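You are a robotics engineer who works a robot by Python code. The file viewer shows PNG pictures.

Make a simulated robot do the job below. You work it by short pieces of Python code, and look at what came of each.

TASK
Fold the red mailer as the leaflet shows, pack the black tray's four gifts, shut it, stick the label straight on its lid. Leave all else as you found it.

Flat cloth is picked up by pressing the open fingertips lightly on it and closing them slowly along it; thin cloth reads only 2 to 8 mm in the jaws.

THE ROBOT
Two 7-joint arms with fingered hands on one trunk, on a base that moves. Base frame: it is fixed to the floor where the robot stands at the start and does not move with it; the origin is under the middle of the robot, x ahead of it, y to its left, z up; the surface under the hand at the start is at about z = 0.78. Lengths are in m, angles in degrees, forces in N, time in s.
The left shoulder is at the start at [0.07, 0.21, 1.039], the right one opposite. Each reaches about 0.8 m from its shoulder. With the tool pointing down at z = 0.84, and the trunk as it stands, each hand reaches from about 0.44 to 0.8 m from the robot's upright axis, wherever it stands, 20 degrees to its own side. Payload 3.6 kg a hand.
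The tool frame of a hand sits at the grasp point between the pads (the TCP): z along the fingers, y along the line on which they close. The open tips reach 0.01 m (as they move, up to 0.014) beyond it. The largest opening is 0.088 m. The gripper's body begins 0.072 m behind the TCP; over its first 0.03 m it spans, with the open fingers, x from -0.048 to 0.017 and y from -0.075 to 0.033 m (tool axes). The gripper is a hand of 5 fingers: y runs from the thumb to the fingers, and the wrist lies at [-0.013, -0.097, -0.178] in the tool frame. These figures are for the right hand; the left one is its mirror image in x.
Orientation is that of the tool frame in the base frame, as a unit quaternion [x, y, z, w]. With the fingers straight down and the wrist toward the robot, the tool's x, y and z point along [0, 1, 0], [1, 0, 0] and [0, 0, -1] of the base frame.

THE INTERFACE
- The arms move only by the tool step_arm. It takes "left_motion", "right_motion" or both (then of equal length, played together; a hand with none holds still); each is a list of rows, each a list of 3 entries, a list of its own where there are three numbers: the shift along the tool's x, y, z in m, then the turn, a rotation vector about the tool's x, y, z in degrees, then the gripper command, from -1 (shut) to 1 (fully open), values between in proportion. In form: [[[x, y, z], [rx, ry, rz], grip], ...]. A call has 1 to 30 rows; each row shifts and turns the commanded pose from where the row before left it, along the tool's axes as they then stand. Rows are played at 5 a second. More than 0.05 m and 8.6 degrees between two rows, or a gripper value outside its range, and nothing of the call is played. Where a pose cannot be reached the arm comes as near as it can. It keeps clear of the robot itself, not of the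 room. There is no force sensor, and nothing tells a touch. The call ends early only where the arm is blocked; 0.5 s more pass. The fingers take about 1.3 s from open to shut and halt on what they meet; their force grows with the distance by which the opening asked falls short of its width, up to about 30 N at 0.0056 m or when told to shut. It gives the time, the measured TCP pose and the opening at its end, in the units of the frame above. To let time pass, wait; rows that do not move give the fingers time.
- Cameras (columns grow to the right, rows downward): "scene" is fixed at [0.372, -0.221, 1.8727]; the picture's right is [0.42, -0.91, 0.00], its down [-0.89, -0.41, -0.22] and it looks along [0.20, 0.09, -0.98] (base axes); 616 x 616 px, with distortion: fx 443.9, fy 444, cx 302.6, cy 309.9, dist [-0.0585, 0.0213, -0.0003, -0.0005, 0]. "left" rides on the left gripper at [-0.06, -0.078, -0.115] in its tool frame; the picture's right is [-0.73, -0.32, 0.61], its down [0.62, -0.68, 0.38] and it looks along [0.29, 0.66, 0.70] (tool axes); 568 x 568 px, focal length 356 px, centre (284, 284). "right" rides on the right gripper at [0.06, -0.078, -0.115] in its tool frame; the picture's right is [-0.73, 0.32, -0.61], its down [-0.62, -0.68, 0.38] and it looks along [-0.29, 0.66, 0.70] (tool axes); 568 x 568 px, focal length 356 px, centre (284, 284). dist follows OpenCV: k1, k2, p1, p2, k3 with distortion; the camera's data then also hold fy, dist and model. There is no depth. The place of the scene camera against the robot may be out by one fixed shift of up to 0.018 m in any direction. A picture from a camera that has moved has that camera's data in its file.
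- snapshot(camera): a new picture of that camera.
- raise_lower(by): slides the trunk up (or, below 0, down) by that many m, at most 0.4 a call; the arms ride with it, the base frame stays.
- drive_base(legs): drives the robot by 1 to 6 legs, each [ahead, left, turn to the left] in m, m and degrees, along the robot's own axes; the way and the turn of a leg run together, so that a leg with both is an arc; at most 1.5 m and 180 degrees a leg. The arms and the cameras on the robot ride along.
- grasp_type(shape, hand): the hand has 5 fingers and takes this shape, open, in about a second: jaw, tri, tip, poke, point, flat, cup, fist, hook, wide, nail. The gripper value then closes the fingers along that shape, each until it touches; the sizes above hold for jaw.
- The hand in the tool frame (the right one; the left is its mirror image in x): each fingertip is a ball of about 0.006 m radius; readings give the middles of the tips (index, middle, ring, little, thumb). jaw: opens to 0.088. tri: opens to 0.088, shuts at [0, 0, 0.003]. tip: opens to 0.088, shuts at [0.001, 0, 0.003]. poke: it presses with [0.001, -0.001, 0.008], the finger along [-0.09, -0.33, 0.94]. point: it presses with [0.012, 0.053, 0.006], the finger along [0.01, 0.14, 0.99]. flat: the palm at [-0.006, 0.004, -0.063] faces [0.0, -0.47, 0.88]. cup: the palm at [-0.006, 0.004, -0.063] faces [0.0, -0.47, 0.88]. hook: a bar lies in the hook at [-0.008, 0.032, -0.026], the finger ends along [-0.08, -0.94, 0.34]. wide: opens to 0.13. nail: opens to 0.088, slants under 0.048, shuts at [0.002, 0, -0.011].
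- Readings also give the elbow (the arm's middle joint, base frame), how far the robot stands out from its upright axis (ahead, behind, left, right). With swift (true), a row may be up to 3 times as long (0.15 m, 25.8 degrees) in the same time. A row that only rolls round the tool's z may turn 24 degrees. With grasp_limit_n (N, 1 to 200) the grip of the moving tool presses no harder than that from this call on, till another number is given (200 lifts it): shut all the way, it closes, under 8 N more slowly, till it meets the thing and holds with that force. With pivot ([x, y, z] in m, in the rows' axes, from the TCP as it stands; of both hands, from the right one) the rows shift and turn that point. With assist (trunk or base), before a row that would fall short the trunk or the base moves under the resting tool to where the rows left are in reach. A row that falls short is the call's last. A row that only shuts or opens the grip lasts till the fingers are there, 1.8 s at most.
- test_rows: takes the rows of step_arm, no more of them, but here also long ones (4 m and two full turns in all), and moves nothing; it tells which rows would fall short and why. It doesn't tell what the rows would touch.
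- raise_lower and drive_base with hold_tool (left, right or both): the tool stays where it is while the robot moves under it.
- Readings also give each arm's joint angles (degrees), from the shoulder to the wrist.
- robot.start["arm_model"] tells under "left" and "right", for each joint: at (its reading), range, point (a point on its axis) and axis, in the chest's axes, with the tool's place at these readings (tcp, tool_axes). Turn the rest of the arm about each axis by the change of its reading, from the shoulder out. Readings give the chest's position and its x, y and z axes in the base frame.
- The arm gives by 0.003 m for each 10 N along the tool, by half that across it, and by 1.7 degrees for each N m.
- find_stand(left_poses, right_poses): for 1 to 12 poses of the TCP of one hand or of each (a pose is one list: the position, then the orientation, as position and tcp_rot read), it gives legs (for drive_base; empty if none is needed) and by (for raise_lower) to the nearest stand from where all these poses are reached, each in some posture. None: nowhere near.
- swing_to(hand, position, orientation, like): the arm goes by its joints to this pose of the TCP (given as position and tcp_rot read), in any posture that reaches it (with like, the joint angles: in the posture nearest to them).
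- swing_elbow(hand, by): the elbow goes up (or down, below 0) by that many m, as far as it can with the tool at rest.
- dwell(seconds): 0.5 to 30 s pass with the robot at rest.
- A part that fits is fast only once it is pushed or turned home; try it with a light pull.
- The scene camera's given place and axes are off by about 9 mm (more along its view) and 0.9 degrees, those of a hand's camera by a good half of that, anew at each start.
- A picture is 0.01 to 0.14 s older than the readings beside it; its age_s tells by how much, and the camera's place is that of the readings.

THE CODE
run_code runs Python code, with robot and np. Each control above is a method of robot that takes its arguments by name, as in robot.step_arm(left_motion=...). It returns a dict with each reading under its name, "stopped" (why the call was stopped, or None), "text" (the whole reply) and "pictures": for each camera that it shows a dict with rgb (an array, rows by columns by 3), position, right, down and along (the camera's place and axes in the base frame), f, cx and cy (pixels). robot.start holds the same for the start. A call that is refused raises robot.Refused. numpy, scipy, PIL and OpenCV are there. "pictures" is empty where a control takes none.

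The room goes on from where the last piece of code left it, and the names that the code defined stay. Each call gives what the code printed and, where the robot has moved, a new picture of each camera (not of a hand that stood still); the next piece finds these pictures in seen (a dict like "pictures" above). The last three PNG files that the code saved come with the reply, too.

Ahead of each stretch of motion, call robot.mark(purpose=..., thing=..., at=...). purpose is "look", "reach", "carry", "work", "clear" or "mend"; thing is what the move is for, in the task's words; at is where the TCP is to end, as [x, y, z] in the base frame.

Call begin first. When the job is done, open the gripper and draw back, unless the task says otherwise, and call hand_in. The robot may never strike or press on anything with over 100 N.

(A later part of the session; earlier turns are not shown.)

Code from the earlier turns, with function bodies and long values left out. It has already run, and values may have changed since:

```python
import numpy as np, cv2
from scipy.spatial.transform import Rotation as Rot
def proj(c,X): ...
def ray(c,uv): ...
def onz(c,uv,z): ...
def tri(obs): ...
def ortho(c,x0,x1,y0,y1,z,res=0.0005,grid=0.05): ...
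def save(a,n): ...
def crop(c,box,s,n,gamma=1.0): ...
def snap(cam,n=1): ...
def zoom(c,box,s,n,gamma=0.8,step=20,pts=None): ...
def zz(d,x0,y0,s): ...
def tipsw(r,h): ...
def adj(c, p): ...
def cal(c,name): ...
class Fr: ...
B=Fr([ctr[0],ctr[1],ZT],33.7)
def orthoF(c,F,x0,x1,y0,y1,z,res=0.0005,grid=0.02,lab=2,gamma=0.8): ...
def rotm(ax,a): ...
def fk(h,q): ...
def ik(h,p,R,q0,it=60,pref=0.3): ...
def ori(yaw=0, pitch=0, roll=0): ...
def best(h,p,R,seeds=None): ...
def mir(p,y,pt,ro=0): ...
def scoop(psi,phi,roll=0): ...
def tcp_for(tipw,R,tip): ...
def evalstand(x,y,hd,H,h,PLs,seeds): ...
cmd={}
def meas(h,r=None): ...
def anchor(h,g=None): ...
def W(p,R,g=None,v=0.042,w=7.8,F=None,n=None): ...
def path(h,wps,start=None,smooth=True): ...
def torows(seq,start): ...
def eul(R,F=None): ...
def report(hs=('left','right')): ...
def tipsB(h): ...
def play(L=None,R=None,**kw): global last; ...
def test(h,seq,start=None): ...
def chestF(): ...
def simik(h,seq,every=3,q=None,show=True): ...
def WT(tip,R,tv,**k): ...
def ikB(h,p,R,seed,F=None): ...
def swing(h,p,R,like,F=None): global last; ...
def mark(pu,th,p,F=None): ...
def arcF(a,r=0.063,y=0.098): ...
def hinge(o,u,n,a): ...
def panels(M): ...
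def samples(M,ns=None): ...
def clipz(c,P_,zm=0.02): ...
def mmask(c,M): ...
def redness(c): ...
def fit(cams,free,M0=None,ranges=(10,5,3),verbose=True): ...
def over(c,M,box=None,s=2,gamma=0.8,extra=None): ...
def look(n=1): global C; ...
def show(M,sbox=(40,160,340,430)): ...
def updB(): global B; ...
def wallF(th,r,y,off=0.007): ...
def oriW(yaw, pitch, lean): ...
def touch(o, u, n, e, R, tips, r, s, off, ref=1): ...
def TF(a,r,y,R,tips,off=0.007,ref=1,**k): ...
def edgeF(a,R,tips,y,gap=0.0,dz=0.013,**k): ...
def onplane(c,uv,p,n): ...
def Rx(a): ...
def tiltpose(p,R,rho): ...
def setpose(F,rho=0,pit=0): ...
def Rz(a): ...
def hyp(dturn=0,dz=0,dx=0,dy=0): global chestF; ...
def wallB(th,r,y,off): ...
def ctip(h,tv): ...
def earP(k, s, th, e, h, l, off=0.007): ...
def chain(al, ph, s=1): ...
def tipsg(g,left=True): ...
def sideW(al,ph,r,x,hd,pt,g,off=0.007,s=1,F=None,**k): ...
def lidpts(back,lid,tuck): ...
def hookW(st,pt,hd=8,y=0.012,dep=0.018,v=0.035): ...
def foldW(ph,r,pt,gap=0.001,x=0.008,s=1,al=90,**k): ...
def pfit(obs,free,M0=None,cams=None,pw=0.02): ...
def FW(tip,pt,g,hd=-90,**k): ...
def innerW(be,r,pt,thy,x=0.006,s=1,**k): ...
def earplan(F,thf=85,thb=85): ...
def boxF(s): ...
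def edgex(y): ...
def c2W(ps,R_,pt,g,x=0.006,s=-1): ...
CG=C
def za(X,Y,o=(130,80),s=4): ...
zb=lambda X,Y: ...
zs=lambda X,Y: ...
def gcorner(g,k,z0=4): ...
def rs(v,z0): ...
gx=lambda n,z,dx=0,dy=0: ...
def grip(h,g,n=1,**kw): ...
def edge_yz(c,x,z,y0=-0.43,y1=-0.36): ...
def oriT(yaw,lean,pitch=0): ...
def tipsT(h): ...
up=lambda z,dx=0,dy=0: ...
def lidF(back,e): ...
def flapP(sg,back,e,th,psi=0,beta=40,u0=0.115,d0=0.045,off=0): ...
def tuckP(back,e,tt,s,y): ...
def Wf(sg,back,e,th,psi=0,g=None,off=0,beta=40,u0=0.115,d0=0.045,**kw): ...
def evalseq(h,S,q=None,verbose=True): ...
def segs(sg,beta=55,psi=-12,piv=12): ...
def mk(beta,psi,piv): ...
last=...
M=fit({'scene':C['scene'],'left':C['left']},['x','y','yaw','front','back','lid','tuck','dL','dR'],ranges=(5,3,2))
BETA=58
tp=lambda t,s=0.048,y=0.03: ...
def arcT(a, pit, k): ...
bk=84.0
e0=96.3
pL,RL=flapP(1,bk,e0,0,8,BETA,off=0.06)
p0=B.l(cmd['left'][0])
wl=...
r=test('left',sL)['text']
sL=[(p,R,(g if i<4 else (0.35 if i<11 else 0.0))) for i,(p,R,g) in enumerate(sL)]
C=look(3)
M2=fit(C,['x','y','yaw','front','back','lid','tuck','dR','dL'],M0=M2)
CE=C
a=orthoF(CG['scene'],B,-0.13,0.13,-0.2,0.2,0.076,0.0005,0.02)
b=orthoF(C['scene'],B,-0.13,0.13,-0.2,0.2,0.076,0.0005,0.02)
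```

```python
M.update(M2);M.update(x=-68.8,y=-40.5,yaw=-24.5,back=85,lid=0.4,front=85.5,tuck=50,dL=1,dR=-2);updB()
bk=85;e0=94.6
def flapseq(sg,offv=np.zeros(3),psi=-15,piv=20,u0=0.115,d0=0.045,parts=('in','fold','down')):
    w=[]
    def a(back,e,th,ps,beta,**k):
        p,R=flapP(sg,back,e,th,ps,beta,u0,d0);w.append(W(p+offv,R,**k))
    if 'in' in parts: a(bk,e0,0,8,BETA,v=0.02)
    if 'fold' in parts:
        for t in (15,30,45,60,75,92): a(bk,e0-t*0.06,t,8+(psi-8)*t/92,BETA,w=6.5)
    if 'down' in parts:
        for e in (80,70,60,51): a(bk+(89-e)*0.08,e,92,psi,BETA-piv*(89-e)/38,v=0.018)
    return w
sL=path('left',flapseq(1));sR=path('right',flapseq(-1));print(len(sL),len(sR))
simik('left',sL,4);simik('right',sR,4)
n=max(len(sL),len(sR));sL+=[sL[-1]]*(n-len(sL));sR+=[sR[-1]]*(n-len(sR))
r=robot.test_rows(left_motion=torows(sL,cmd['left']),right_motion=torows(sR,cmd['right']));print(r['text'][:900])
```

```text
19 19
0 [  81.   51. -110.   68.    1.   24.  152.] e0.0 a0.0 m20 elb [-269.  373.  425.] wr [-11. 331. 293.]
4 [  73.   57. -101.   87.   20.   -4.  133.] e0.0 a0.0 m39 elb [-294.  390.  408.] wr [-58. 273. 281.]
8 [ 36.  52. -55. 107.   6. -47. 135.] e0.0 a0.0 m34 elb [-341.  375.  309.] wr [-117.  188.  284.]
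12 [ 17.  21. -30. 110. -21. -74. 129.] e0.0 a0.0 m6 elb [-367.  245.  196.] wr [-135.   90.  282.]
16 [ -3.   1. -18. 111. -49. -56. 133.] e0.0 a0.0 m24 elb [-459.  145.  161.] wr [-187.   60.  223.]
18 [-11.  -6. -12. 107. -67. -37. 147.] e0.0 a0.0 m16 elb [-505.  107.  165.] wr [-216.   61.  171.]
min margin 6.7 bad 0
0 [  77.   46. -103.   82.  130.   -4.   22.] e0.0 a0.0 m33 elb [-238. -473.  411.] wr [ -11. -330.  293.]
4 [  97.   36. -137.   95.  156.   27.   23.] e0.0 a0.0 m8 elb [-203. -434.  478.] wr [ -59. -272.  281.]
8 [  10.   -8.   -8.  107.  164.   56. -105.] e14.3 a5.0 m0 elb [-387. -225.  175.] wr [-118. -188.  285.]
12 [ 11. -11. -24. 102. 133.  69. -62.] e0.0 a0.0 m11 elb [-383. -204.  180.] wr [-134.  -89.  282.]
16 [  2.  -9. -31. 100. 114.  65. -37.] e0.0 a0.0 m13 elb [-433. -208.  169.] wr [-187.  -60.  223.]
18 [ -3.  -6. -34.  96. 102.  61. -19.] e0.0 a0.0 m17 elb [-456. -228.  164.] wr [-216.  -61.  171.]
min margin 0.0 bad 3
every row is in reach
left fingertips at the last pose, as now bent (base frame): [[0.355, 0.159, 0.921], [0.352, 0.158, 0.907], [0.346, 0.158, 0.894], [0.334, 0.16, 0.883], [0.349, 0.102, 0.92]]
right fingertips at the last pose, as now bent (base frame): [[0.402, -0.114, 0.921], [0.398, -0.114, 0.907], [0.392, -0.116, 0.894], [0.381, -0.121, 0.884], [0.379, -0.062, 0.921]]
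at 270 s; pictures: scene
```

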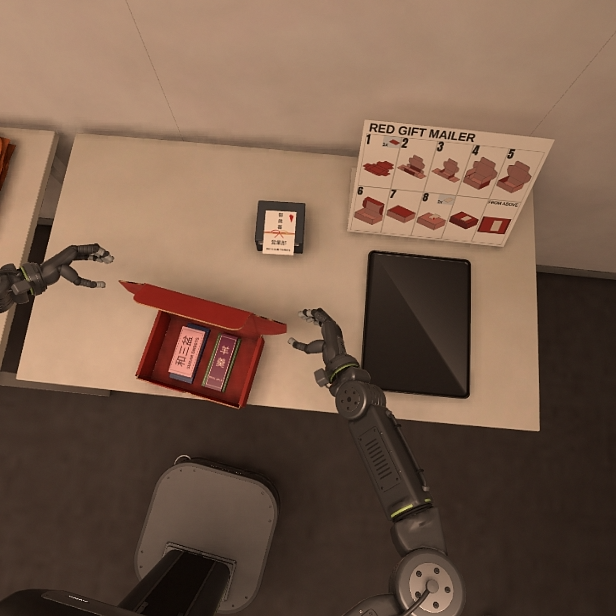

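```python
oL=np.array([-0.002,0.002,0.002]);oR=np.array([-0.001,-0.003,0.003])
sL=path('left',flapseq(1,oL,parts=('in',)));sR=path('right',flapseq(-1,oR,parts=('in',)))
mark('reach','dust flaps of the lid',B.l(sR[-1][0]))
play(L=sL,R=sR);print(tipsB('left'));print(tipsB('right'))
play(L=[(cmd['left'][0],cmd['left'][1],-1)],R=[(cmd['right'][0],cmd['right'][1],-1)],grasp_limit_n=10);print(tipsB('left'));print(tipsB('right'))
C=look(2)
save(over(C['left'],M,None,1.6,0.7),'/tmp/a.png');save(over(C['right'],M,None,1.6,0.7),'/tmp/b.png')
```

```text
t 272.5 rows 3
left tcp [ 94.1 158.6 189.5] ypr [  7.1  -0.8 -57.6] err [-1.8 -2.9 -3.3] aerr [ 0.1  0.1 -0.4] open 0.0435 q [  75   52 -103   72   -2   18  150]
right tcp [  98.9 -163.4  192.9] ypr [-7.6 -1.  58. ] err [ 2.  -0.9 -0.9] aerr [ 0.3  0.1 -0. ] open 0.0434 q [  77   44 -106   82  137    1   16]
[[122.7 156.7 191.8]
 [120.7 163.7 180.2]
 [120.4 173.4 170.2]
 [120.  189.3 163.9]
 [ 66.3 154.1 188.9]]
[[ 127.4 -160.9  195.3]
 [ 126.9 -168.5  183.6]
 [ 125.1 -179.3  172.5]
 [ 125.5 -194.2  167.3]
 [  70.3 -157.   191.3]]
t 275.1 rows 1
left tcp [ 94.6 158.9 189.3] ypr [  7.1  -0.7 -57.7] err [-1.2 -2.6 -3.5] aerr [-0.   0.  -0.3] open 0.0 q [  75   51 -103   72   -2   18  150]
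right tcp [  99.4 -163.   192.7] ypr [-7.3 -0.7 58. ] err [ 2.6 -0.5 -1.1] aerr [ 0.3 -0.   0.1] open 0.0002 q [  77   44 -105   82  136    0   16]
[[ 96.9 154.6 192.9]
 [ 97.2 162.1 178.9]
 [ 95.2 170.1 169.8]
 [ 90.8 186.4 163.8]
 [ 85.4 156.8 188.1]]
[[ 102.  -158.7  195. ]
 [ 101.7 -166.1  182.2]
 [ 102.3 -174.7  173. ]
 [  96.  -191.1  167.8]
 [  90.9 -160.3  191.7]]
at 275 s; pictures: scene, right, left, a.png, b.png
```

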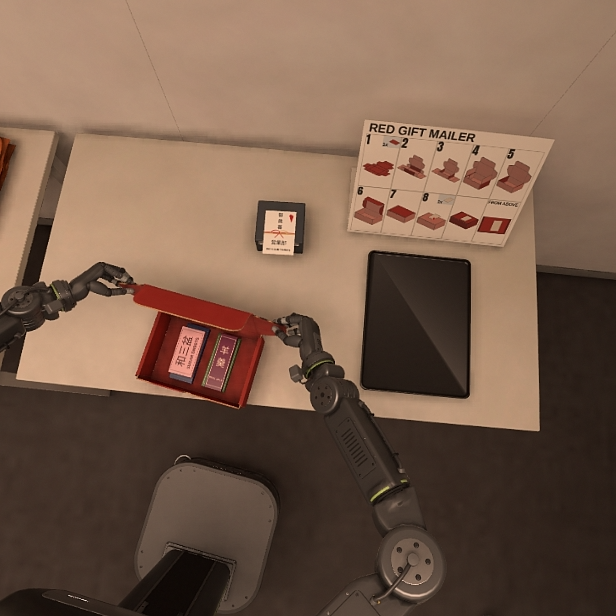

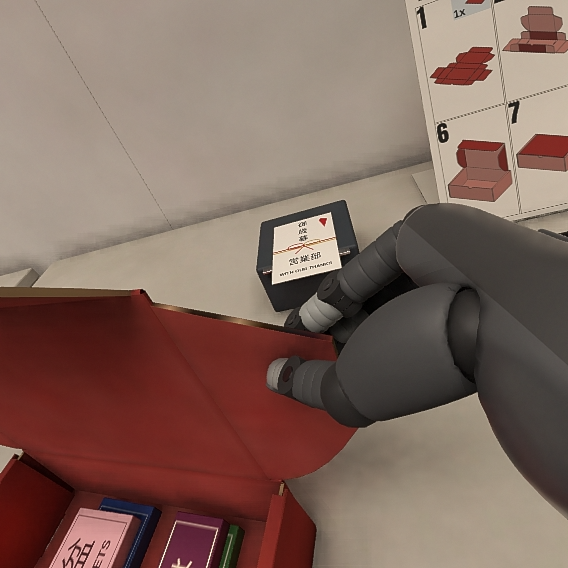

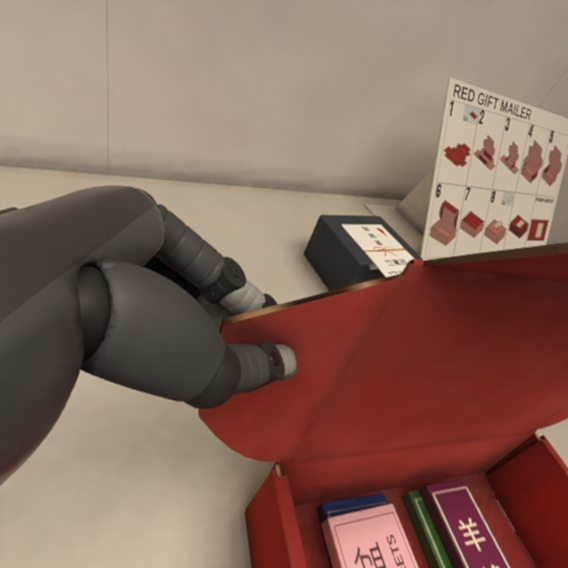

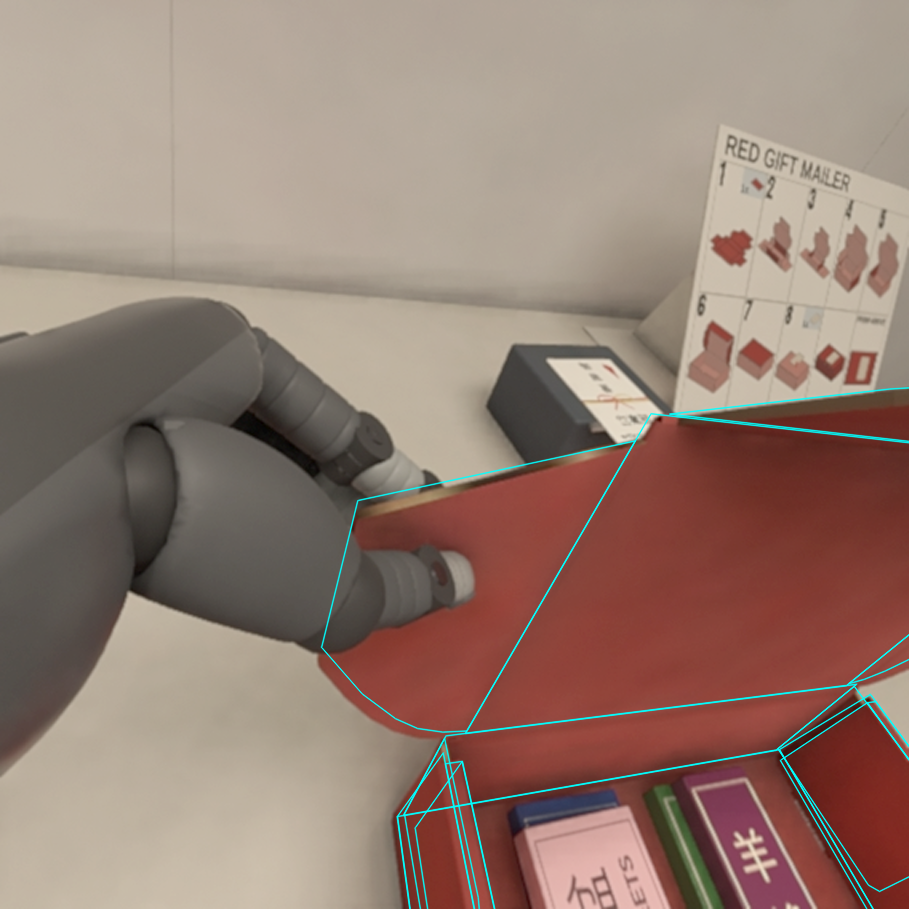

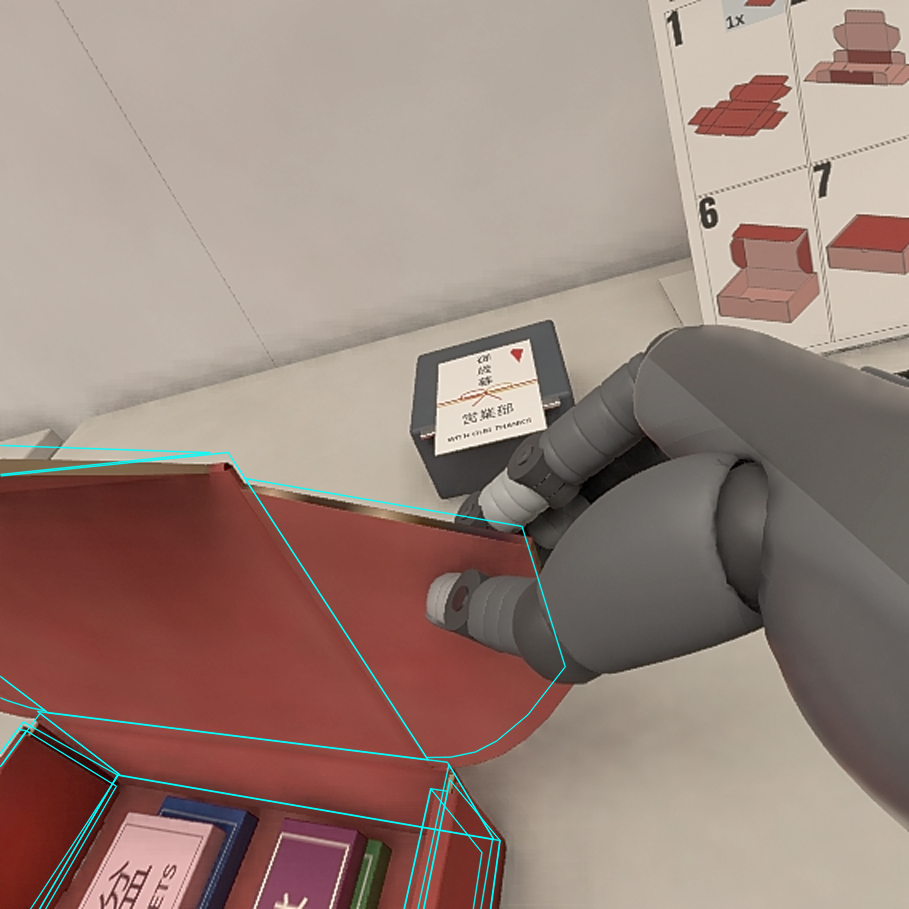

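```python
tvf=np.array([0,-0.002,0.003]);D0={1:0.042,-1:0.044}
def fpose(sg,back,e,th,ps,beta):
    p,R=flapP(sg,back,e,th,ps,beta,0.115,D0[sg]);return p-R@tvf,R
OFF={}
for sg,h in ((1,'left'),(-1,'right')):
    OFF[sg]=B.l(cmd[h][0])-fpose(sg,bk,94.0,3,8,BETA)[0];print(h,(OFF[sg]*1000).round(1))
def fW(sg,back,e,th,ps,beta,**k):
    p,R=fpose(sg,back,e,th,ps,beta);return W(p+OFF[sg],R,**k)
foldw=lambda sg:[fW(sg,bk,94-t*0.05,t,8-23*t/93,BETA,w=6.5) for t in (17,32,47,62,77,93)]
sL=path('left',foldw(1));sR=path('right',foldw(-1));print(len(sL),len(sR))
def test2(sL,sR):
    n=max(len(sL),len(sR));a=sL+[sL[-1]]*(n-len(sL));b=sR+[sR[-1]]*(n-len(sR))
    return robot.test_rows(left_motion=torows(a,cmd['left']),right_motion=torows(b,cmd['right']))['text']
r=test2(sL,sR);print(r[:500])
if 'every row is in reach' in r[:30]:
    mark('work','dust flaps of the lid',B.l(sR[-1][0]))
    play(L=sL,R=sR);print(tipsB('left'));print(tipsB('right'))
    C=look(2)
    M2=dict(M,dL=93,dR=93,lid=5.5)
    save(over(C['left'],M2,None,1.6,0.7),'/tmp/a.png');save(over(C['right'],M2,None,1.6,0.7),'/tmp/b.png')
```

```text
left [-0.1  2.2  0.1]
right [ 1.  -1.2  1.1]
12 12
right hand would fall short: row 4, 5, 6, 7, 8, 9, 10, 11, 12 (row 4: joint 3, 5 at its end (1 is at the shoulder); short by 0.004 m and 4.0 degrees; the last pose is in reach with the trunk moved by 0.05 m; with assist the robot looks for a place from which the rows are in reach)
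left fingertips at the last pose, as now bent (base frame): [[0.42, 0.149, 0.977], [0.411, 0.148, 0.963], [0.403, 0.146, 0.953], [0.387, 0.143, 0.948], [0.416, 0.137, 0.974]]
right fingertips at the last pose, as now b
at 275 s; pictures: scene
```

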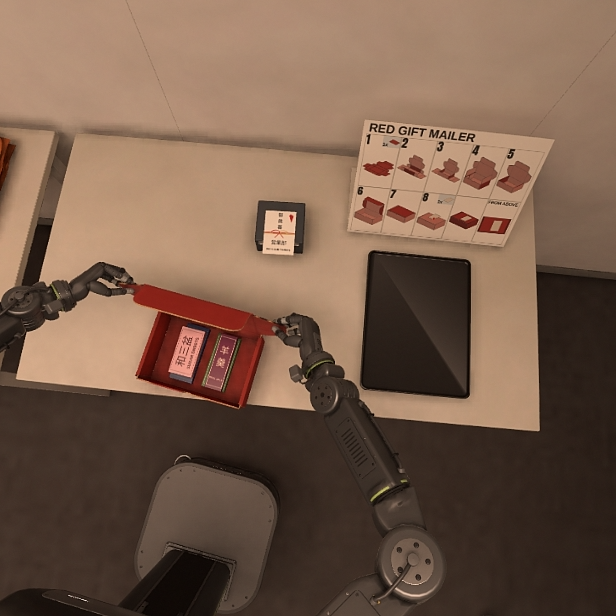

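```python
print(B.l(np.array(last['right_elbow']))*1000,B.l(np.array(last['left_elbow']))*1000)
p,R=meas('right');p=B.l(p);R=B.R.T@R
for seed in ([70,45,-92,82,100,-10,50],[60,42,-78,82,90,-20,55],[50,38,-65,82,80,-30,60],[40,32,-50,82,70,-40,65]):
    q,e,a,mg,el=ikB('right',p,R,np.array(seed,float));print(q.round(),e,a,mg,el);simik('right',sR,100,q=q)
```

```text
[-231.457  -461.5532  407.4   ] [-274.8551  370.6912  407.4   ]
[ 66.  44. -89.  81.  85.  -8.  59.] 0.0 0.0 58 [-242. -465.  373.]
0 [ 52.  44. -69.  89.  46. -20.  89.] e0.0 a0.0 m55 elb [-268. -466.  330.] wr [ -37. -293.  280.]
11 [ 12. -16. -25.  97. -56. -74. 126.] e0.0 a0.0 m7 elb [-380. -178.  190.] wr [-130.  -60.  285.]
min margin 7.2 bad 0
[ 58.  43. -75.  81.  82. -14.  55.] 0.0 0.0 63 [-254. -462.  346.]
0 [ 49.  43. -64.  89.  48. -21.  85.] e0.0 a0.0 m55 elb [-272. -463.  321.] wr [ -37. -293.  280.]
11 [ 12. -16. -24.  97. -56. -74. 126.] e0.0 a0.0 m7 elb [-380. -178.  190.] wr [-130.  -60.  285.]
min margin 7.1 bad 0
[ 49.  41. -62.  81.  78. -21.  51.] 0.0 0.0 60 [-265. -454.  318.]
0 [ 44.  41. -57.  89.  50. -25.  78.] e0.0 a0.0 m55 elb [-279. -457.  304.] wr [ -37. -293.  280.]
11 [ 12. -16. -24.  97. -57. -74. 126.] e0.0 a0.0 m7 elb [-380. -178.  190.] wr [-130.  -60.  285.]
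min margin 7.1 bad 0
[ 41.  36. -47.  81.  73. -29.  46.] 0.0 0.0 52 [-277. -437.  287.]
0 [ 37.  37. -45.  89.  52. -30.  68.] e0.0 a0.0 m50 elb [-290. -440.  277.] wr [ -37. -293.  280.]
11 [ 12. -16. -24.  97. -57. -74. 126.] e0.0 a0.0 m7 elb [-380. -178.  190.] wr [-130.  -60.  285.]
min margin 7.1 bad 0
at 275 s; pictures: none, as the robot has not moved
```

```python
mark('work','dust flaps of the lid',B.l(cmd['right'][0]))
last=robot.swing_elbow(hand='right',by=-0.075);print(last['stopped']);report();print(tipsB('right'))
r=test2(sL,sR);print(r[:300])
```

```text
None
left tcp [ 94.6 159.  189.3] ypr [  7.1  -0.7 -57.7] err [-1.3 -2.5 -3.5] aerr [-0.   0.  -0.3] open 0.0 q [  75   52 -103   72   -2   18  150]
right tcp [  99.3 -163.   192.7] ypr [-7.4 -0.8 57.8] err [ 2.5 -0.5 -1.1] aerr [0.1 0.1 0. ] open 0.0002 q [  77   44 -105   82  136    1   16]
[[ 101.9 -158.7  195. ]
 [ 101.6 -166.1  182.2]
 [ 102.1 -174.7  173.1]
 [  95.8 -191.2  167.9]
 [  91.7 -160.7  191.3]]
right hand would fall short: row 4, 5, 6, 7, 8, 9, 10, 11, 12 (row 4: joint 3, 5 at its end (1 is at the shoulder); short by 0.004 m and 4.0 degrees; the last pose is in reach with the trunk moved by 0.05 m; with assist the robot looks for a place from which the rows are in reach)
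left fingertips at
at 276 s; pictures: scene
```

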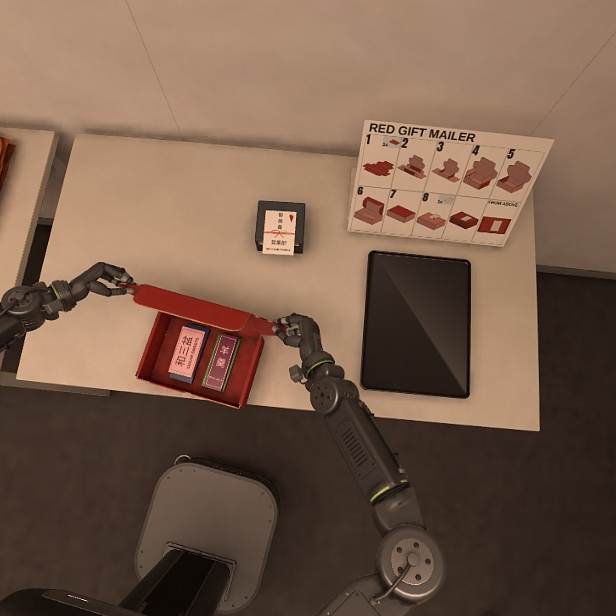

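```python
def foldw(sg,dB=0,dP=0):
    w=[]
    for t,kb in ((5,0.7),(17,1),(32,0.9),(47,0.6),(62,0.3),(77,0.1),(93,0)):
        w.append(fW(sg,bk,94-t*0.05,t,8-23*t/93+dP*kb,BETA-dB*kb,w=6.5,n=1))
    return w
downw=lambda sg,piv=20:[fW(sg,bk+(89-e)*0.08,e,93,-15,BETA-piv*(89-e)/38,v=0.018) for e in (80,70,60,51)]
for dB,dP in ((6,0),(10,0),(14,0),(8,5),(12,6)):
    sR=path('right',foldw(-1,dB,dP)+downw(-1));r=test('right',sR)['text'];print(dB,dP,len(sR),r[:160].replace('\n',' '))
    simik('right',sR,100)
```

```text
right right hand would fall short: row 4, 5, 6, 7, 8, 9, 10, 11, 12 (row 4: joint 3, 5 at its end (1 is at the shoulder); short by 0.008 m and 7.0 degrees; another posture of the arm reaches the last pose; with assist the robot looks for a place from which the rows are in reach)
right fingertips at the last pose, as now bent (base frame): [[0.392, -0.094, 0.925], [0.389, -0.095, 0.91], [0.384, -0.097, 0.898], [0.37, -0.097, 0.888], [0.386, -0.085, 0.921]]
6 0 17 right hand would fall short: row 4, 5, 6, 7, 8, 9, 10, 11, 12 (row 4: joint 3, 5 at its end (1 is at the shoulder); short by 0.008 m and 7.0 degrees; another po
0 [  94.   38. -131.   87.  141.   14.   27.] e0.0 a0.0 m15 elb [-206. -442.  468.] wr [ -28. -293.  290.]
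16 [ -3.  -6. -34.  96. 102.  61. -19.] e0.0 a0.0 m17 elb [-457. -227.  165.] wr [-216.  -62.  173.]
min margin 0.0 bad 5
right right hand would fall short: row 3, 4, 5, 6, 7, 8, 9, 10, 11, 12, 13 (row 3: joint 3, 5 at its end (1 is at the shoulder); short by 0.003 m and 2.0 degrees; another posture of the arm reaches the last pose; with assist the robot looks for a place from which the rows are in reach)
right fingertips at the last pose, as now bent (base frame): [[0.392, -0.094, 0.925], [0.389, -0.095, 0.911], [0.384, -0.096, 0.898], [0.37, -0.097, 0.888], [0.386, -0.085, 0.921]]
10 0 18 right hand would fall short: row 3, 4, 5, 6, 7, 8, 9, 10, 11, 12, 13 (row 3: joint 3, 5 at its end (1 is at the shoulder); short by 0.003 m and 2.0 degrees; ano
0 [  95.   37. -132.   87.  141.   12.   27.] e0.0 a0.0 m14 elb [-204. -439.  472.] wr [ -25. -292.  293.]
17 [ -3.  -6. -34.  96. 102.  61. -19.] e0.0 a0.0 m17 elb [-457. -227.  165.] wr [-216.  -62.  173.]
min margin 0.0 bad 5
right right hand would fall short: row 4, 5, 6, 7, 8, 9, 10, 11, 12, 13, 14 (row 4: joint 3, 5 at its end (1 is at the shoulder); short by 0.006 m and 6.0 degrees; another posture of the arm reaches the last pose; with assist the robot looks for a place from which the rows are in reach)
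right fingertips at the last pose, as now bent (base frame): [[0.392, -0.094, 0.925], [0.389, -0.095, 0.91], [0.384, -0.096, 0.898], [0.37, -0.097, 0.888], [0.386, -0.085, 0.921]]
14 0 19 right hand would fall short: row 4, 5, 6, 7, 8, 9, 10, 11, 12, 13, 14 (row 4: joint 3, 5 at its end (1 is at the shoulder); short by 0.006 m and 6.0 degrees; an
0 [  94.   38. -131.   86.  139.   11.   27.] e0.0 a0.0 m16 elb [-205. -440.  469.] wr [ -23. -294.  294.]
18 [ -3.  -6. -34.  96. 102.  61. -19.] e0.0 a0.0 m17 elb [-457. -227.  165.] wr [-216.  -62.  173.]
min margin 0.0 bad 6
right right hand would fall short: row 4, 5, 6, 7, 8, 9, 10, 11, 12 (row 4: joint 3, 5 at its end (1 is at the shoulder); short by 0.006 m and 6.0 degrees; another posture of the arm reaches the last pose; with assist the robot looks for a place from which the rows are in reach)
right fingertips at the last pose, as now bent (base frame): [[0.392, -0.094, 0.925], [0.389, -0.095, 0.91], [0.384, -0.096, 0.898], [0.37, -0.097, 0.888], [0.386, -0.085, 0.921]]
8 5 17 right hand would fall short: row 4, 5, 6, 7, 8, 9, 10, 11, 12 (row 4: joint 3, 5 at its end (1 is at the shoulder); short by 0.006 m and 6.0 degrees; another po
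0 [  94.   38. -131.   88.  143.   16.   25.] e0.0 a0.0 m15 elb [-206. -442.  467.] wr [ -32. -291.  287.]
16 [ -3.  -6. -34.  96. 102.  61. -19.] e0.0 a0.0 m17 elb [-457. -227.  165.] wr [-216.  -62.  173.]
min margin 0.0 bad 4
right right hand would fall short: row 4, 5, 6, 7, 8, 9, 10, 11, 12, 13 (row 4: joint 3, 5 at its end (1 is at the shoulder); short by 0.006 m and 6.0 degrees; another posture of the arm reaches the last pose; with assist the robot looks for a place from which the rows are in reach)
right fingertips at the last pose, as now bent (base frame): [[0.391, -0.094, 0.925], [0.388, -0.095, 0.91], [0.384, -0.096, 0.898], [0.37, -0.096, 0.888], [0.386, -0.085, 0.921]]
12 6 18 right hand would fall short: row 4, 5, 6, 7, 8, 9, 10, 11, 12, 13 (row 4: joint 3, 5 at its end (1 is at the shoulder); short by 0.006 m and 6.0 degrees; anothe
0 [  94.   38. -131.   87.  142.   15.   25.] e0.0 a0.0 m15 elb [-206. -441.  467.] wr [ -29. -292.  288.]
17 [ -3.  -6. -34.  96. 102.  61. -19.] e0.0 a0.0 m17 elb [-457. -227.  165.] wr [-216.  -62.  173.]
min margin 0.0 bad 5
at 276 s; pictures: scene
```

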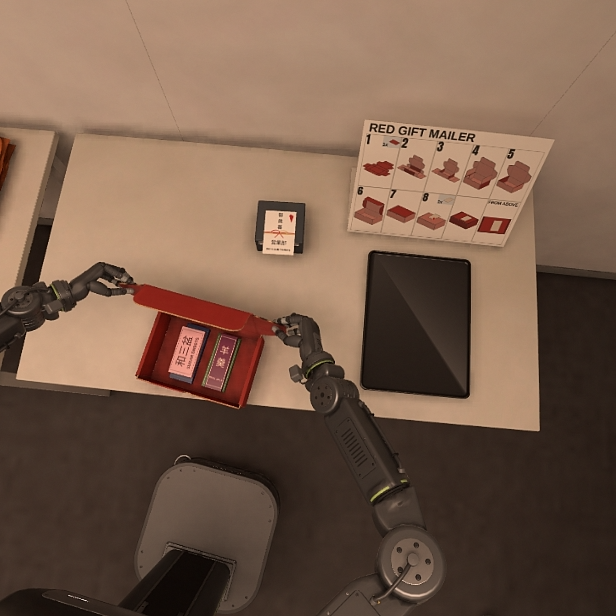

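```python
import io,contextlib
def tq(h,s):
    with contextlib.redirect_stdout(io.StringIO()): return test(h,s)['text']
for dB,dP in ((-8,0),(-14,0),(-10,-8),(0,-10),(8,-10),(12,-14),(16,-16)):
    sR=path('right',foldw(-1,dB,dP)+downw(-1));r=tq('right',sR);print(dB,dP,len(sR),r[:150].replace('\n',' '))
for th,ps,be in ((8,-5,49),(5,-2,50),(10,-8,48)):
    s=path('right',[fW(-1,bk,93.6,th,ps,be,n=2)]);simik('right',s,100)
```

```text
-8 0 17 right hand would fall short: row 6, 7, 8, 9, 10, 11, 12 (row 6: joint 5 at its end (1 is at the shoulder); short by 0.007 m and 6.0 degrees; another p
-14 0 18 right hand would fall short: row 7, 8, 9, 10, 11 (row 7: joint 5 at its end (1 is at the shoulder); short by 0.006 m and 5.0 degrees; another posture 
-10 -8 18 right hand would fall short: row 7, 8, 9, 10, 11, 12, 13 (row 7: joint 3, 5 at its end (1 is at the shoulder); short by 0.006 m and 6.0 degrees; anoth
0 -10 18 every row is in reach right fingertips at the last pose, as now bent (base frame): [[0.392, -0.094, 0.925], [0.389, -0.095, 0.91], [0.384, -0.096, 0.8
8 -10 18 every row is in reach right fingertips at the last pose, as now bent (base frame): [[0.392, -0.094, 0.925], [0.389, -0.095, 0.911], [0.384, -0.096, 0.
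12 -14 20 right hand would fall short: row 12, 13, 14, 15 (row 12: joint 6, 7 at its end (1 is at the shoulder); short by 0.003 m and 3.0 degrees; another postu
16 -16 21 right hand would fall short: row 13, 14, 15, 16 (row 13: joint 6, 7 at its end (1 is at the shoulder); short by 0.003 m and 3.0 degrees; another postu
0 [  87.   41. -119.   82.  132.   -0.   29.] e0.0 a0.0 m27 elb [-214. -452.  444.] wr [ -10. -303.  296.]
1 [  93.   38. -125.   82.  126.   -4.   39.] e0.0 a0.0 m21 elb [-205. -440.  466.] wr [  -1. -297.  313.]
min margin 21.6 bad 0
0 [  85.   41. -116.   82.  131.   -1.   27.] e0.0 a0.0 m30 elb [-217. -454.  436.] wr [ -10. -304.  293.]
1 [  90.   39. -121.   81.  126.   -4.   35.] e0.0 a0.0 m26 elb [-209. -446.  453.] wr [  -1. -301.  307.]
min margin 26.1 bad 0
0 [  88.   40. -120.   82.  132.   -1.   30.] e0.0 a0.0 m27 elb [-213. -450.  447.] wr [  -8. -303.  299.]
1 [  94.   37. -125.   81.  126.   -7.   41.] e0.0 a0.0 m21 elb [-204. -438.  468.] wr [   3. -296.  318.]
min margin 21.8 bad 0
at 276 s; pictures: scene
```

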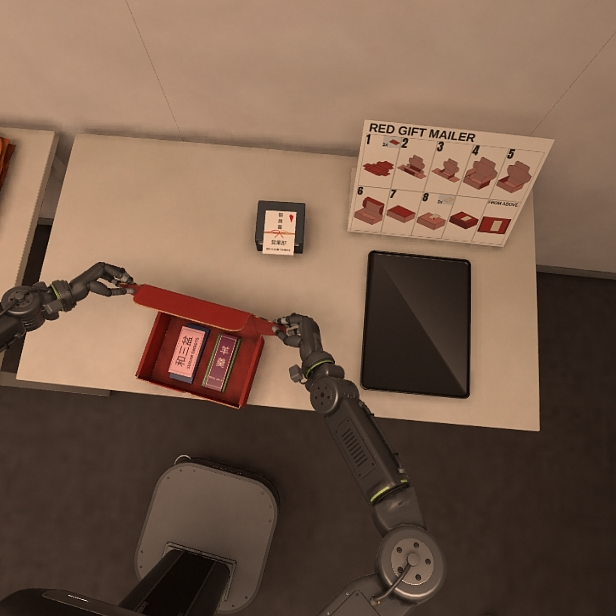

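```python
ths=[5,11,18,25,32,39,46,53,60,67,74,81,87,93]
def foldrows(sg,dB,dP):
    out=[]
    for t in ths:
        kb=np.interp(t,[3,5,17,32,47,62,77,93],[0,0.5,1,0.9,0.6,0.3,0.1,0])
        w=fW(sg,bk,94-t*0.05,t,8-23*t/93+dP*kb,BETA-dB*kb);out.append((w['p'],w['R'],-1.0))
    return out
def maxstep(h,s):
    a=[cmd[h]]+s;return max(np.degrees(Rot.from_matrix(a[i][1].T@a[i+1][1]).magnitude()) for i in range(len(s)))
sL=foldrows(1,0,0);ok=None
for dB,dP in ((4,-10),(2,-10),(6,-10),(4,-12),(4,-8),(0,-10),(8,-10)):
    sR=foldrows(-1,dB,dP);dR_=path('right',downw(-1),start=list(sR[-1]));dL_=path('left',downw(1),start=list(sL[-1]))
    r=test2(sL+dL_,sR+dR_);print(dB,dP,round(maxstep('right',sR),1),round(maxstep('left',sL),1),r[:130].replace('\n',' '))
```

```text
4 -10 6.8 5.6 right hand would fall short: row 6, 7, 8, 9, 10, 11, 12, 13, 14 (row 6: joint 3, 5 at its end (1 is at the shoulder); short by 0.0
2 -10 6.7 5.6 every row is in reach left fingertips at the last pose, as now bent (base frame): [[0.353, 0.138, 0.926], [0.35, 0.138, 0.911], [0
6 -10 6.8 5.6 right hand would fall short: row 5, 6, 7, 8, 9, 10, 11, 12, 13, 14 (row 5: joint 3, 5 at its end (1 is at the shoulder); short by 
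4 -12 7.0 5.6 every row is in reach left fingertips at the last pose, as now bent (base frame): [[0.353, 0.138, 0.926], [0.35, 0.138, 0.911], [0
4 -8 6.5 5.6 right hand would fall short: row 5, 6, 7, 8, 9, 10, 11, 12, 13, 14 (row 5: joint 3, 5 at its end (1 is at the shoulder); short by 
0 -10 6.7 5.6 every row is in reach left fingertips at the last pose, as now bent (base frame): [[0.353, 0.138, 0.926], [0.35, 0.138, 0.911], [0
8 -10 6.9 5.6 right hand would fall short: row 5, 6, 7, 8, 9, 10, 11, 12, 13, 14 (row 5: joint 3, 5 at its end (1 is at the shoulder); short by
at 276 s; pictures: scene
```

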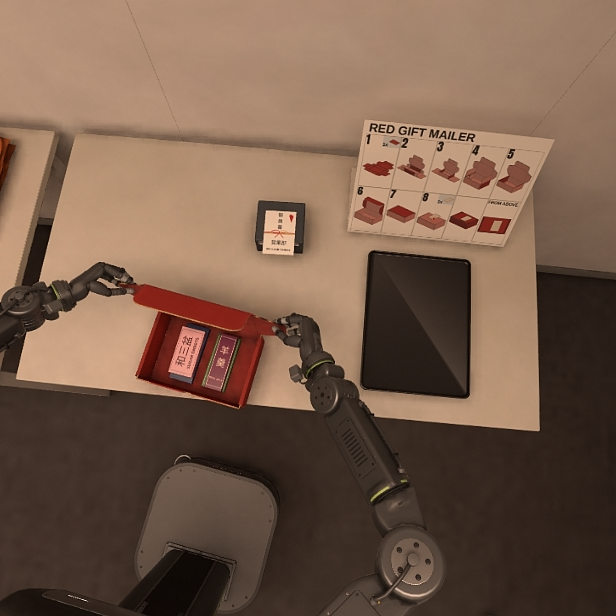

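```python
sR=foldrows(-1,2,-13);print(maxstep('right',sR),test2(sL,sR)[:40])
play(L=sL[:2],R=sR[:2]);print(tipsB('left'));print(tipsB('right'))
for dB,dP in ((2,-13),(2,-10),(2,-7)):
    s=foldrows(-1,dB,dP)[2:];print(dB,dP,test2(sL[2:],s)[:130].replace('\n',' '))
simik('right',sR[2:],2)
```

```text
7.101806048221612 every row is in reach
left fingertips at
t 276.8 rows 2
left tcp [ 89.5 160.1 190. ] ypr [ 16.5  -1.3 -56.9] err [ 0.8 -0.8 -3.2] aerr [ 0.2  0.2 -0. ] open 0.0 q [  75   55 -104   83    0    3  152]
right tcp [  92.8 -162.7  194.2] ypr [-15.8 -10.3  55.9] err [ 2.8 -1.   0.1] aerr [ 0.2 -0.2  0.1] open 0.0002 q [  86   42 -117   84  140    0   22]
[[ 92.4 156.2 193.6]
 [ 91.4 163.8 179.6]
 [ 88.8 171.8 170. ]
 [ 81.1 186.9 164.8]
 [ 80.7 156.6 188.8]]
[[  95.6 -158.4  196.2]
 [  94.  -165.9  183.6]
 [  93.6 -174.6  174.6]
 [  86.8 -191.1  170.3]
 [  85.1 -160.4  193.5]]
2 -13 right hand would fall short: row 4, 5, 6, 7, 8, 9, 10, 11, 12 (row 4: joint 3, 5 at its end (1 is at the shoulder); short by 0.004
2 -10 right hand would fall short: row 4, 5, 6, 7, 8, 9, 10, 11, 12 (row 4: joint 3, 5 at its end (1 is at the shoulder); short by 0.006
2 -7 right hand would fall short: row 4, 5, 6, 7, 8, 9, 10, 11, 12 (row 4: joint 3, 5 at its end (1 is at the shoulder); short by 0.005
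0 [  94.   39. -130.   87.  137.    7.   37.] e0.0 a0.0 m16 elb [-209. -446.  470.] wr [ -25. -297.  297.]
2 [ 104.   31. -146.   98.  162.   26.   31.] e0.0 a0.0 m1 elb [-195. -416.  512.] wr [ -63. -267.  298.]
4 [ 107.   24. -147.  107.  164.   47.   32.] e58.2 a16.0 m0 elb [-182. -381.  530.] wr [-102. -214.  303.]
6 [ 12.  -1. -17. 108. 164.  62. -87.] e0.8 a0.3 m0 elb [-377. -260.  175.] wr [-122. -174.  291.]
8 [ 13.  -2. -26. 106. 146.  69. -67.] e0.0 a0.0 m11 elb [-372. -250.  177.] wr [-133. -123.  288.]
10 [ 12. -13. -24. 100. 130.  72. -59.] e0.0 a0.0 m9 elb [-381. -195.  184.] wr [-133.  -79.  286.]
11 [ 12. -16. -24.  97. 123.  73. -54.] e0.0 a0.0 m7 elb [-380. -178.  190.] wr [-130.  -59.  285.]
min margin 0.0 bad 3
at 277 s; pictures: scene, right, left
```

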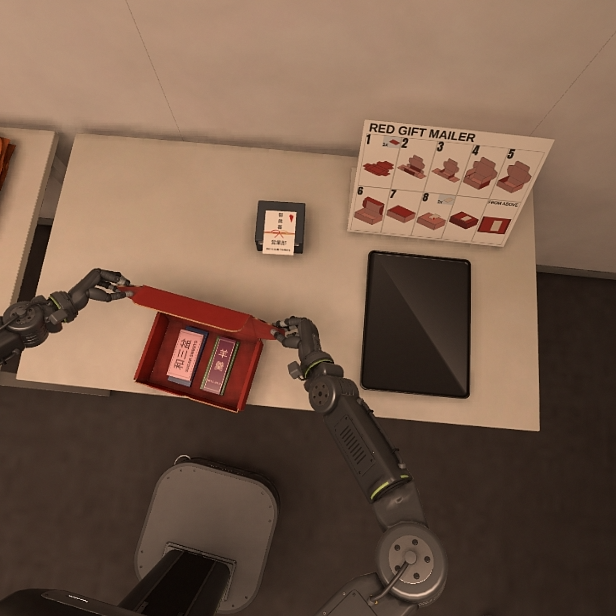

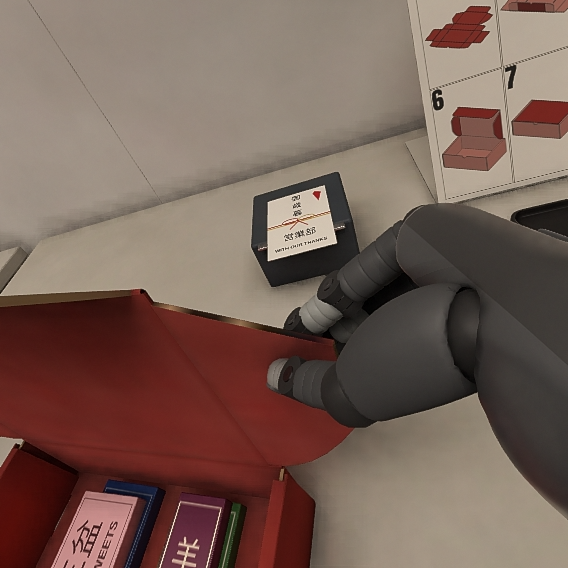

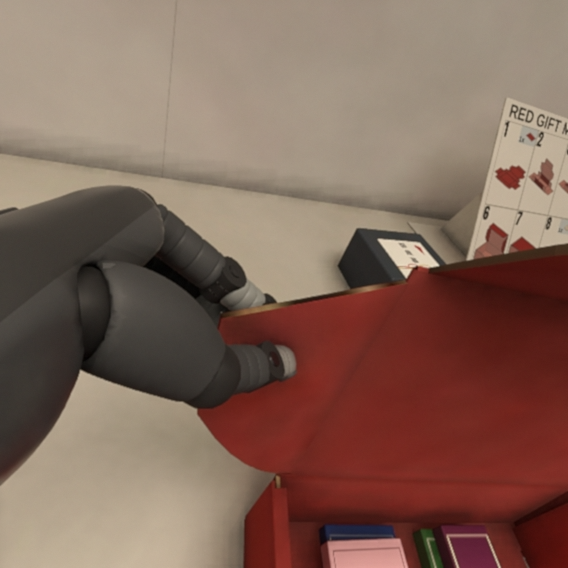

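```python
C=look(3)
a=orthoF(CE['scene'],B,-0.13,0.13,-0.2,0.2,0.076,0.0005,0.02);b=orthoF(C['scene'],B,-0.13,0.13,-0.2,0.2,0.076,0.0005,0.02)
save(np.vstack([a,b]),'/tmp/c.png')
M2=fit(C,['x','y','yaw','z','pitch','roll','front','back','lid','tuck','dR','dL'],M0=dict(M,x=-75,dL=8,dR=5))
save(over(C['left'],M2,None,1.6,0.7),'/tmp/a.png');save(over(C['right'],M2,None,1.6,0.7),'/tmp/b.png')
```

```text
{'x': -74.5, 'y': -36.1, 'yaw': -24.5, 'z': 1.8, 'pitch': 3.6, 'roll': 0.6, 'front': 81.2, 'back': 93.1, 'lid': -7.6, 'tuck': 52.2, 'dR': -0.1, 'dL': 5.9} n [348, 44, 76] mad 0.49
at 277 s; pictures: c.png, a.png, b.png
```

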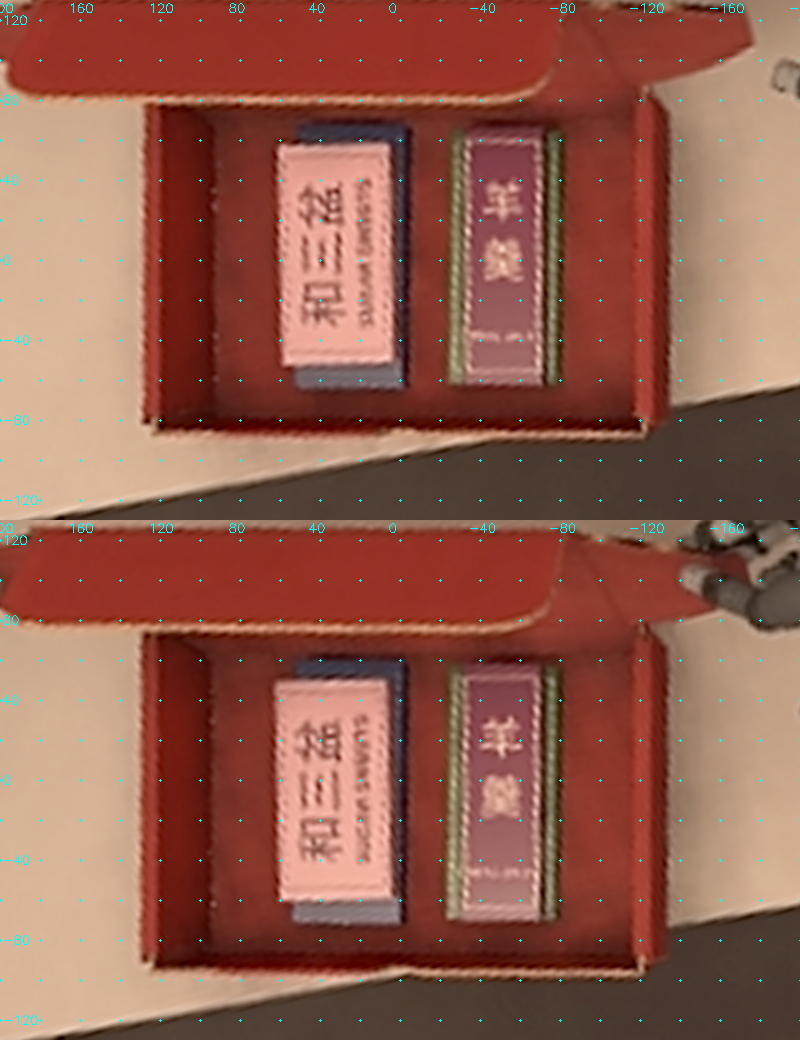

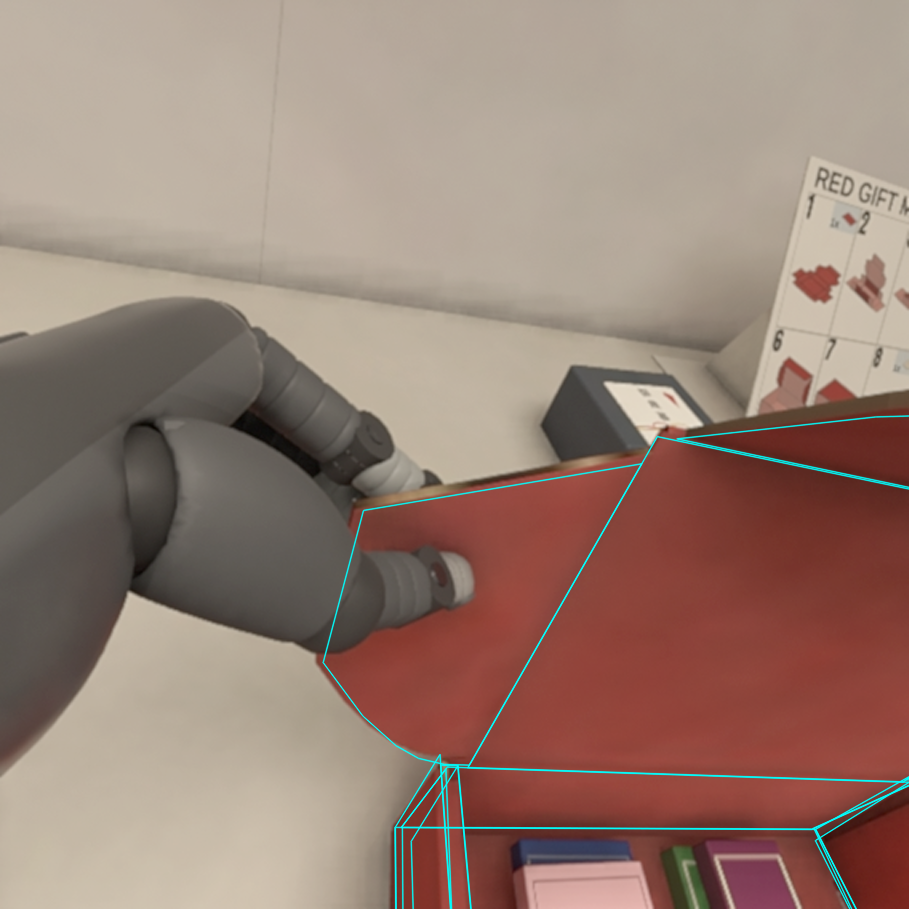

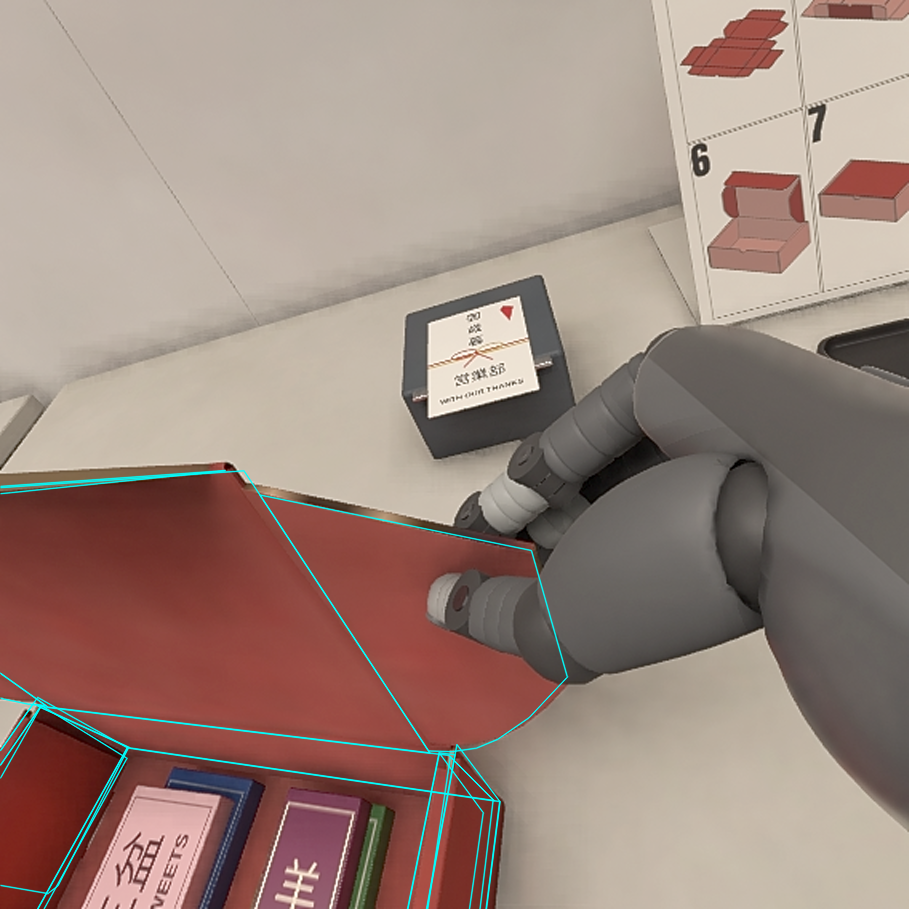

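```python
q0=np.array(last['right_joint angles']);print(q0)
cp,cR=chestF()
for j5 in (60,40,20,0):
    seed=q0.copy();seed[6]+=seed[4]-j5;seed[4]=j5
    p0,R0_,_,_=fk('right',q0)
    q1,e,a,mg,Ps=ik('right',p0,R0_,seed,pref=0)
    dev=[(np.linalg.norm(fk('right',q0+(q1-q0)*t)[0]-p0)*1000).round(1) for t in (0.25,0.5,0.75)]
    print(q1.round(1),dev);simik('right',foldrows(-1,0,0)[2:],100,q=q1)
```

```text
[  85.7   42.4 -117.    83.8  140.5    0.4   22.4]
[  84.8   42.7 -115.5   83.8   59.6   -0.6  102.4] [np.float64(0.9), np.float64(1.2), np.float64(0.9)]
0 [ 50.  45. -69.  96.  21. -28. 117.] e0.0 a0.0 m48 elb [-274. -469.  326.] wr [ -62. -272.  283.]
11 [ 12. -16. -24.  97. -56. -74. 126.] e0.0 a0.0 m7 elb [-380. -178.  190.] wr [-130.  -60.  285.]
min margin 7.1 bad 0
[  85.1   42.6 -116.    83.8   39.7   -0.4  122.7] [np.float64(0.8), np.float64(1.1), np.float64(0.8)]
0 [ 56.  46. -77.  96.  17. -27. 126.] e0.0 a0.0 m46 elb [-265. -473.  345.] wr [ -62. -272.  283.]
11 [ 12. -16. -24.  97. -56. -74. 126.] e0.0 a0.0 m7 elb [-380. -178.  190.] wr [-130.  -60.  285.]
min margin 7.2 bad 0
[  85.3   42.6 -116.3   83.8   19.7   -0.3  142.8] [np.float64(0.9), np.float64(1.1), np.float64(0.8)]
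0 [ 64.  47. -88.  96.  10. -26. 138.] e0.0 a0.0 m34 elb [-254. -475.  368.] wr [ -62. -272.  283.]
11 [ 12. -16. -24.  97. -56. -74. 126.] e0.0 a0.0 m7 elb [-380. -178.  190.] wr [-130.  -60.  285.]
min margin 6.2 bad 0
[  85.4   42.5 -116.5   83.8   -0.3   -0.3  162.9] [np.float64(0.9), np.float64(1.2), np.float64(0.9)]
0 [ 71.  47. -98.  96.   4. -25. 150.] e0.0 a0.0 m21 elb [-244. -474.  390.] wr [ -62. -272.  283.]
11 [ 12. -16. -25.  97. -56. -74. 126.] e0.0 a0.0 m7 elb [-380. -179.  190.] wr [-130.  -60.  285.]
min margin 5.3 bad 0
at 277 s; pictures: none, as the robot has not moved
```

```python
mark('mend','right dust flap of the lid',B.l(cmd['right'][0]))
grip('right',-0.4)
w=fW(-1,bk,93.45,11,-3,BETA)
pw=B.l(w['p'])-np.array([0.001,0,0]);Rw=B.R.T@w['R']
q1=ikB('right',pw,Rw,np.array([80,43,-110,84,40,-5,120.]));print(q1)
q0=np.array(last['right_joint angles']);cp,cR=chestF()
for t in (0.25,0.5,0.75,1): print((B.l(cp+cR@fk('right',q0+(q1[0]-q0)*t)[0])*1000).round(1))
print((B.l(cp+cR@fk('right',q0)[0])*1000).round(1))
```

```text
t 278.2 rows 1
right tcp [  92.6 -162.4  194.4] ypr [-16.  -10.5  55.9] err [ 2.7 -0.8  0.3] aerr [ 0.2 -0.   0. ] open 0.0263 q [  86   42 -117   84  141    0   22]
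(array([  77.9125,   44.6185, -105.6336,   85.0986,   53.7796,   -4.6476,  103.4005]), np.float64(0.0), np.float64(0.0), 41, array([-231., -467.,  412.]))
[  86.  -159.4  194.7]
[  83.9 -157.7  193.7]
[  84.8 -158.7  193. ]
[  88.9 -161.7  194.1]
[  90.2 -164.2  194.6]
at 278 s; pictures: scene, right
```

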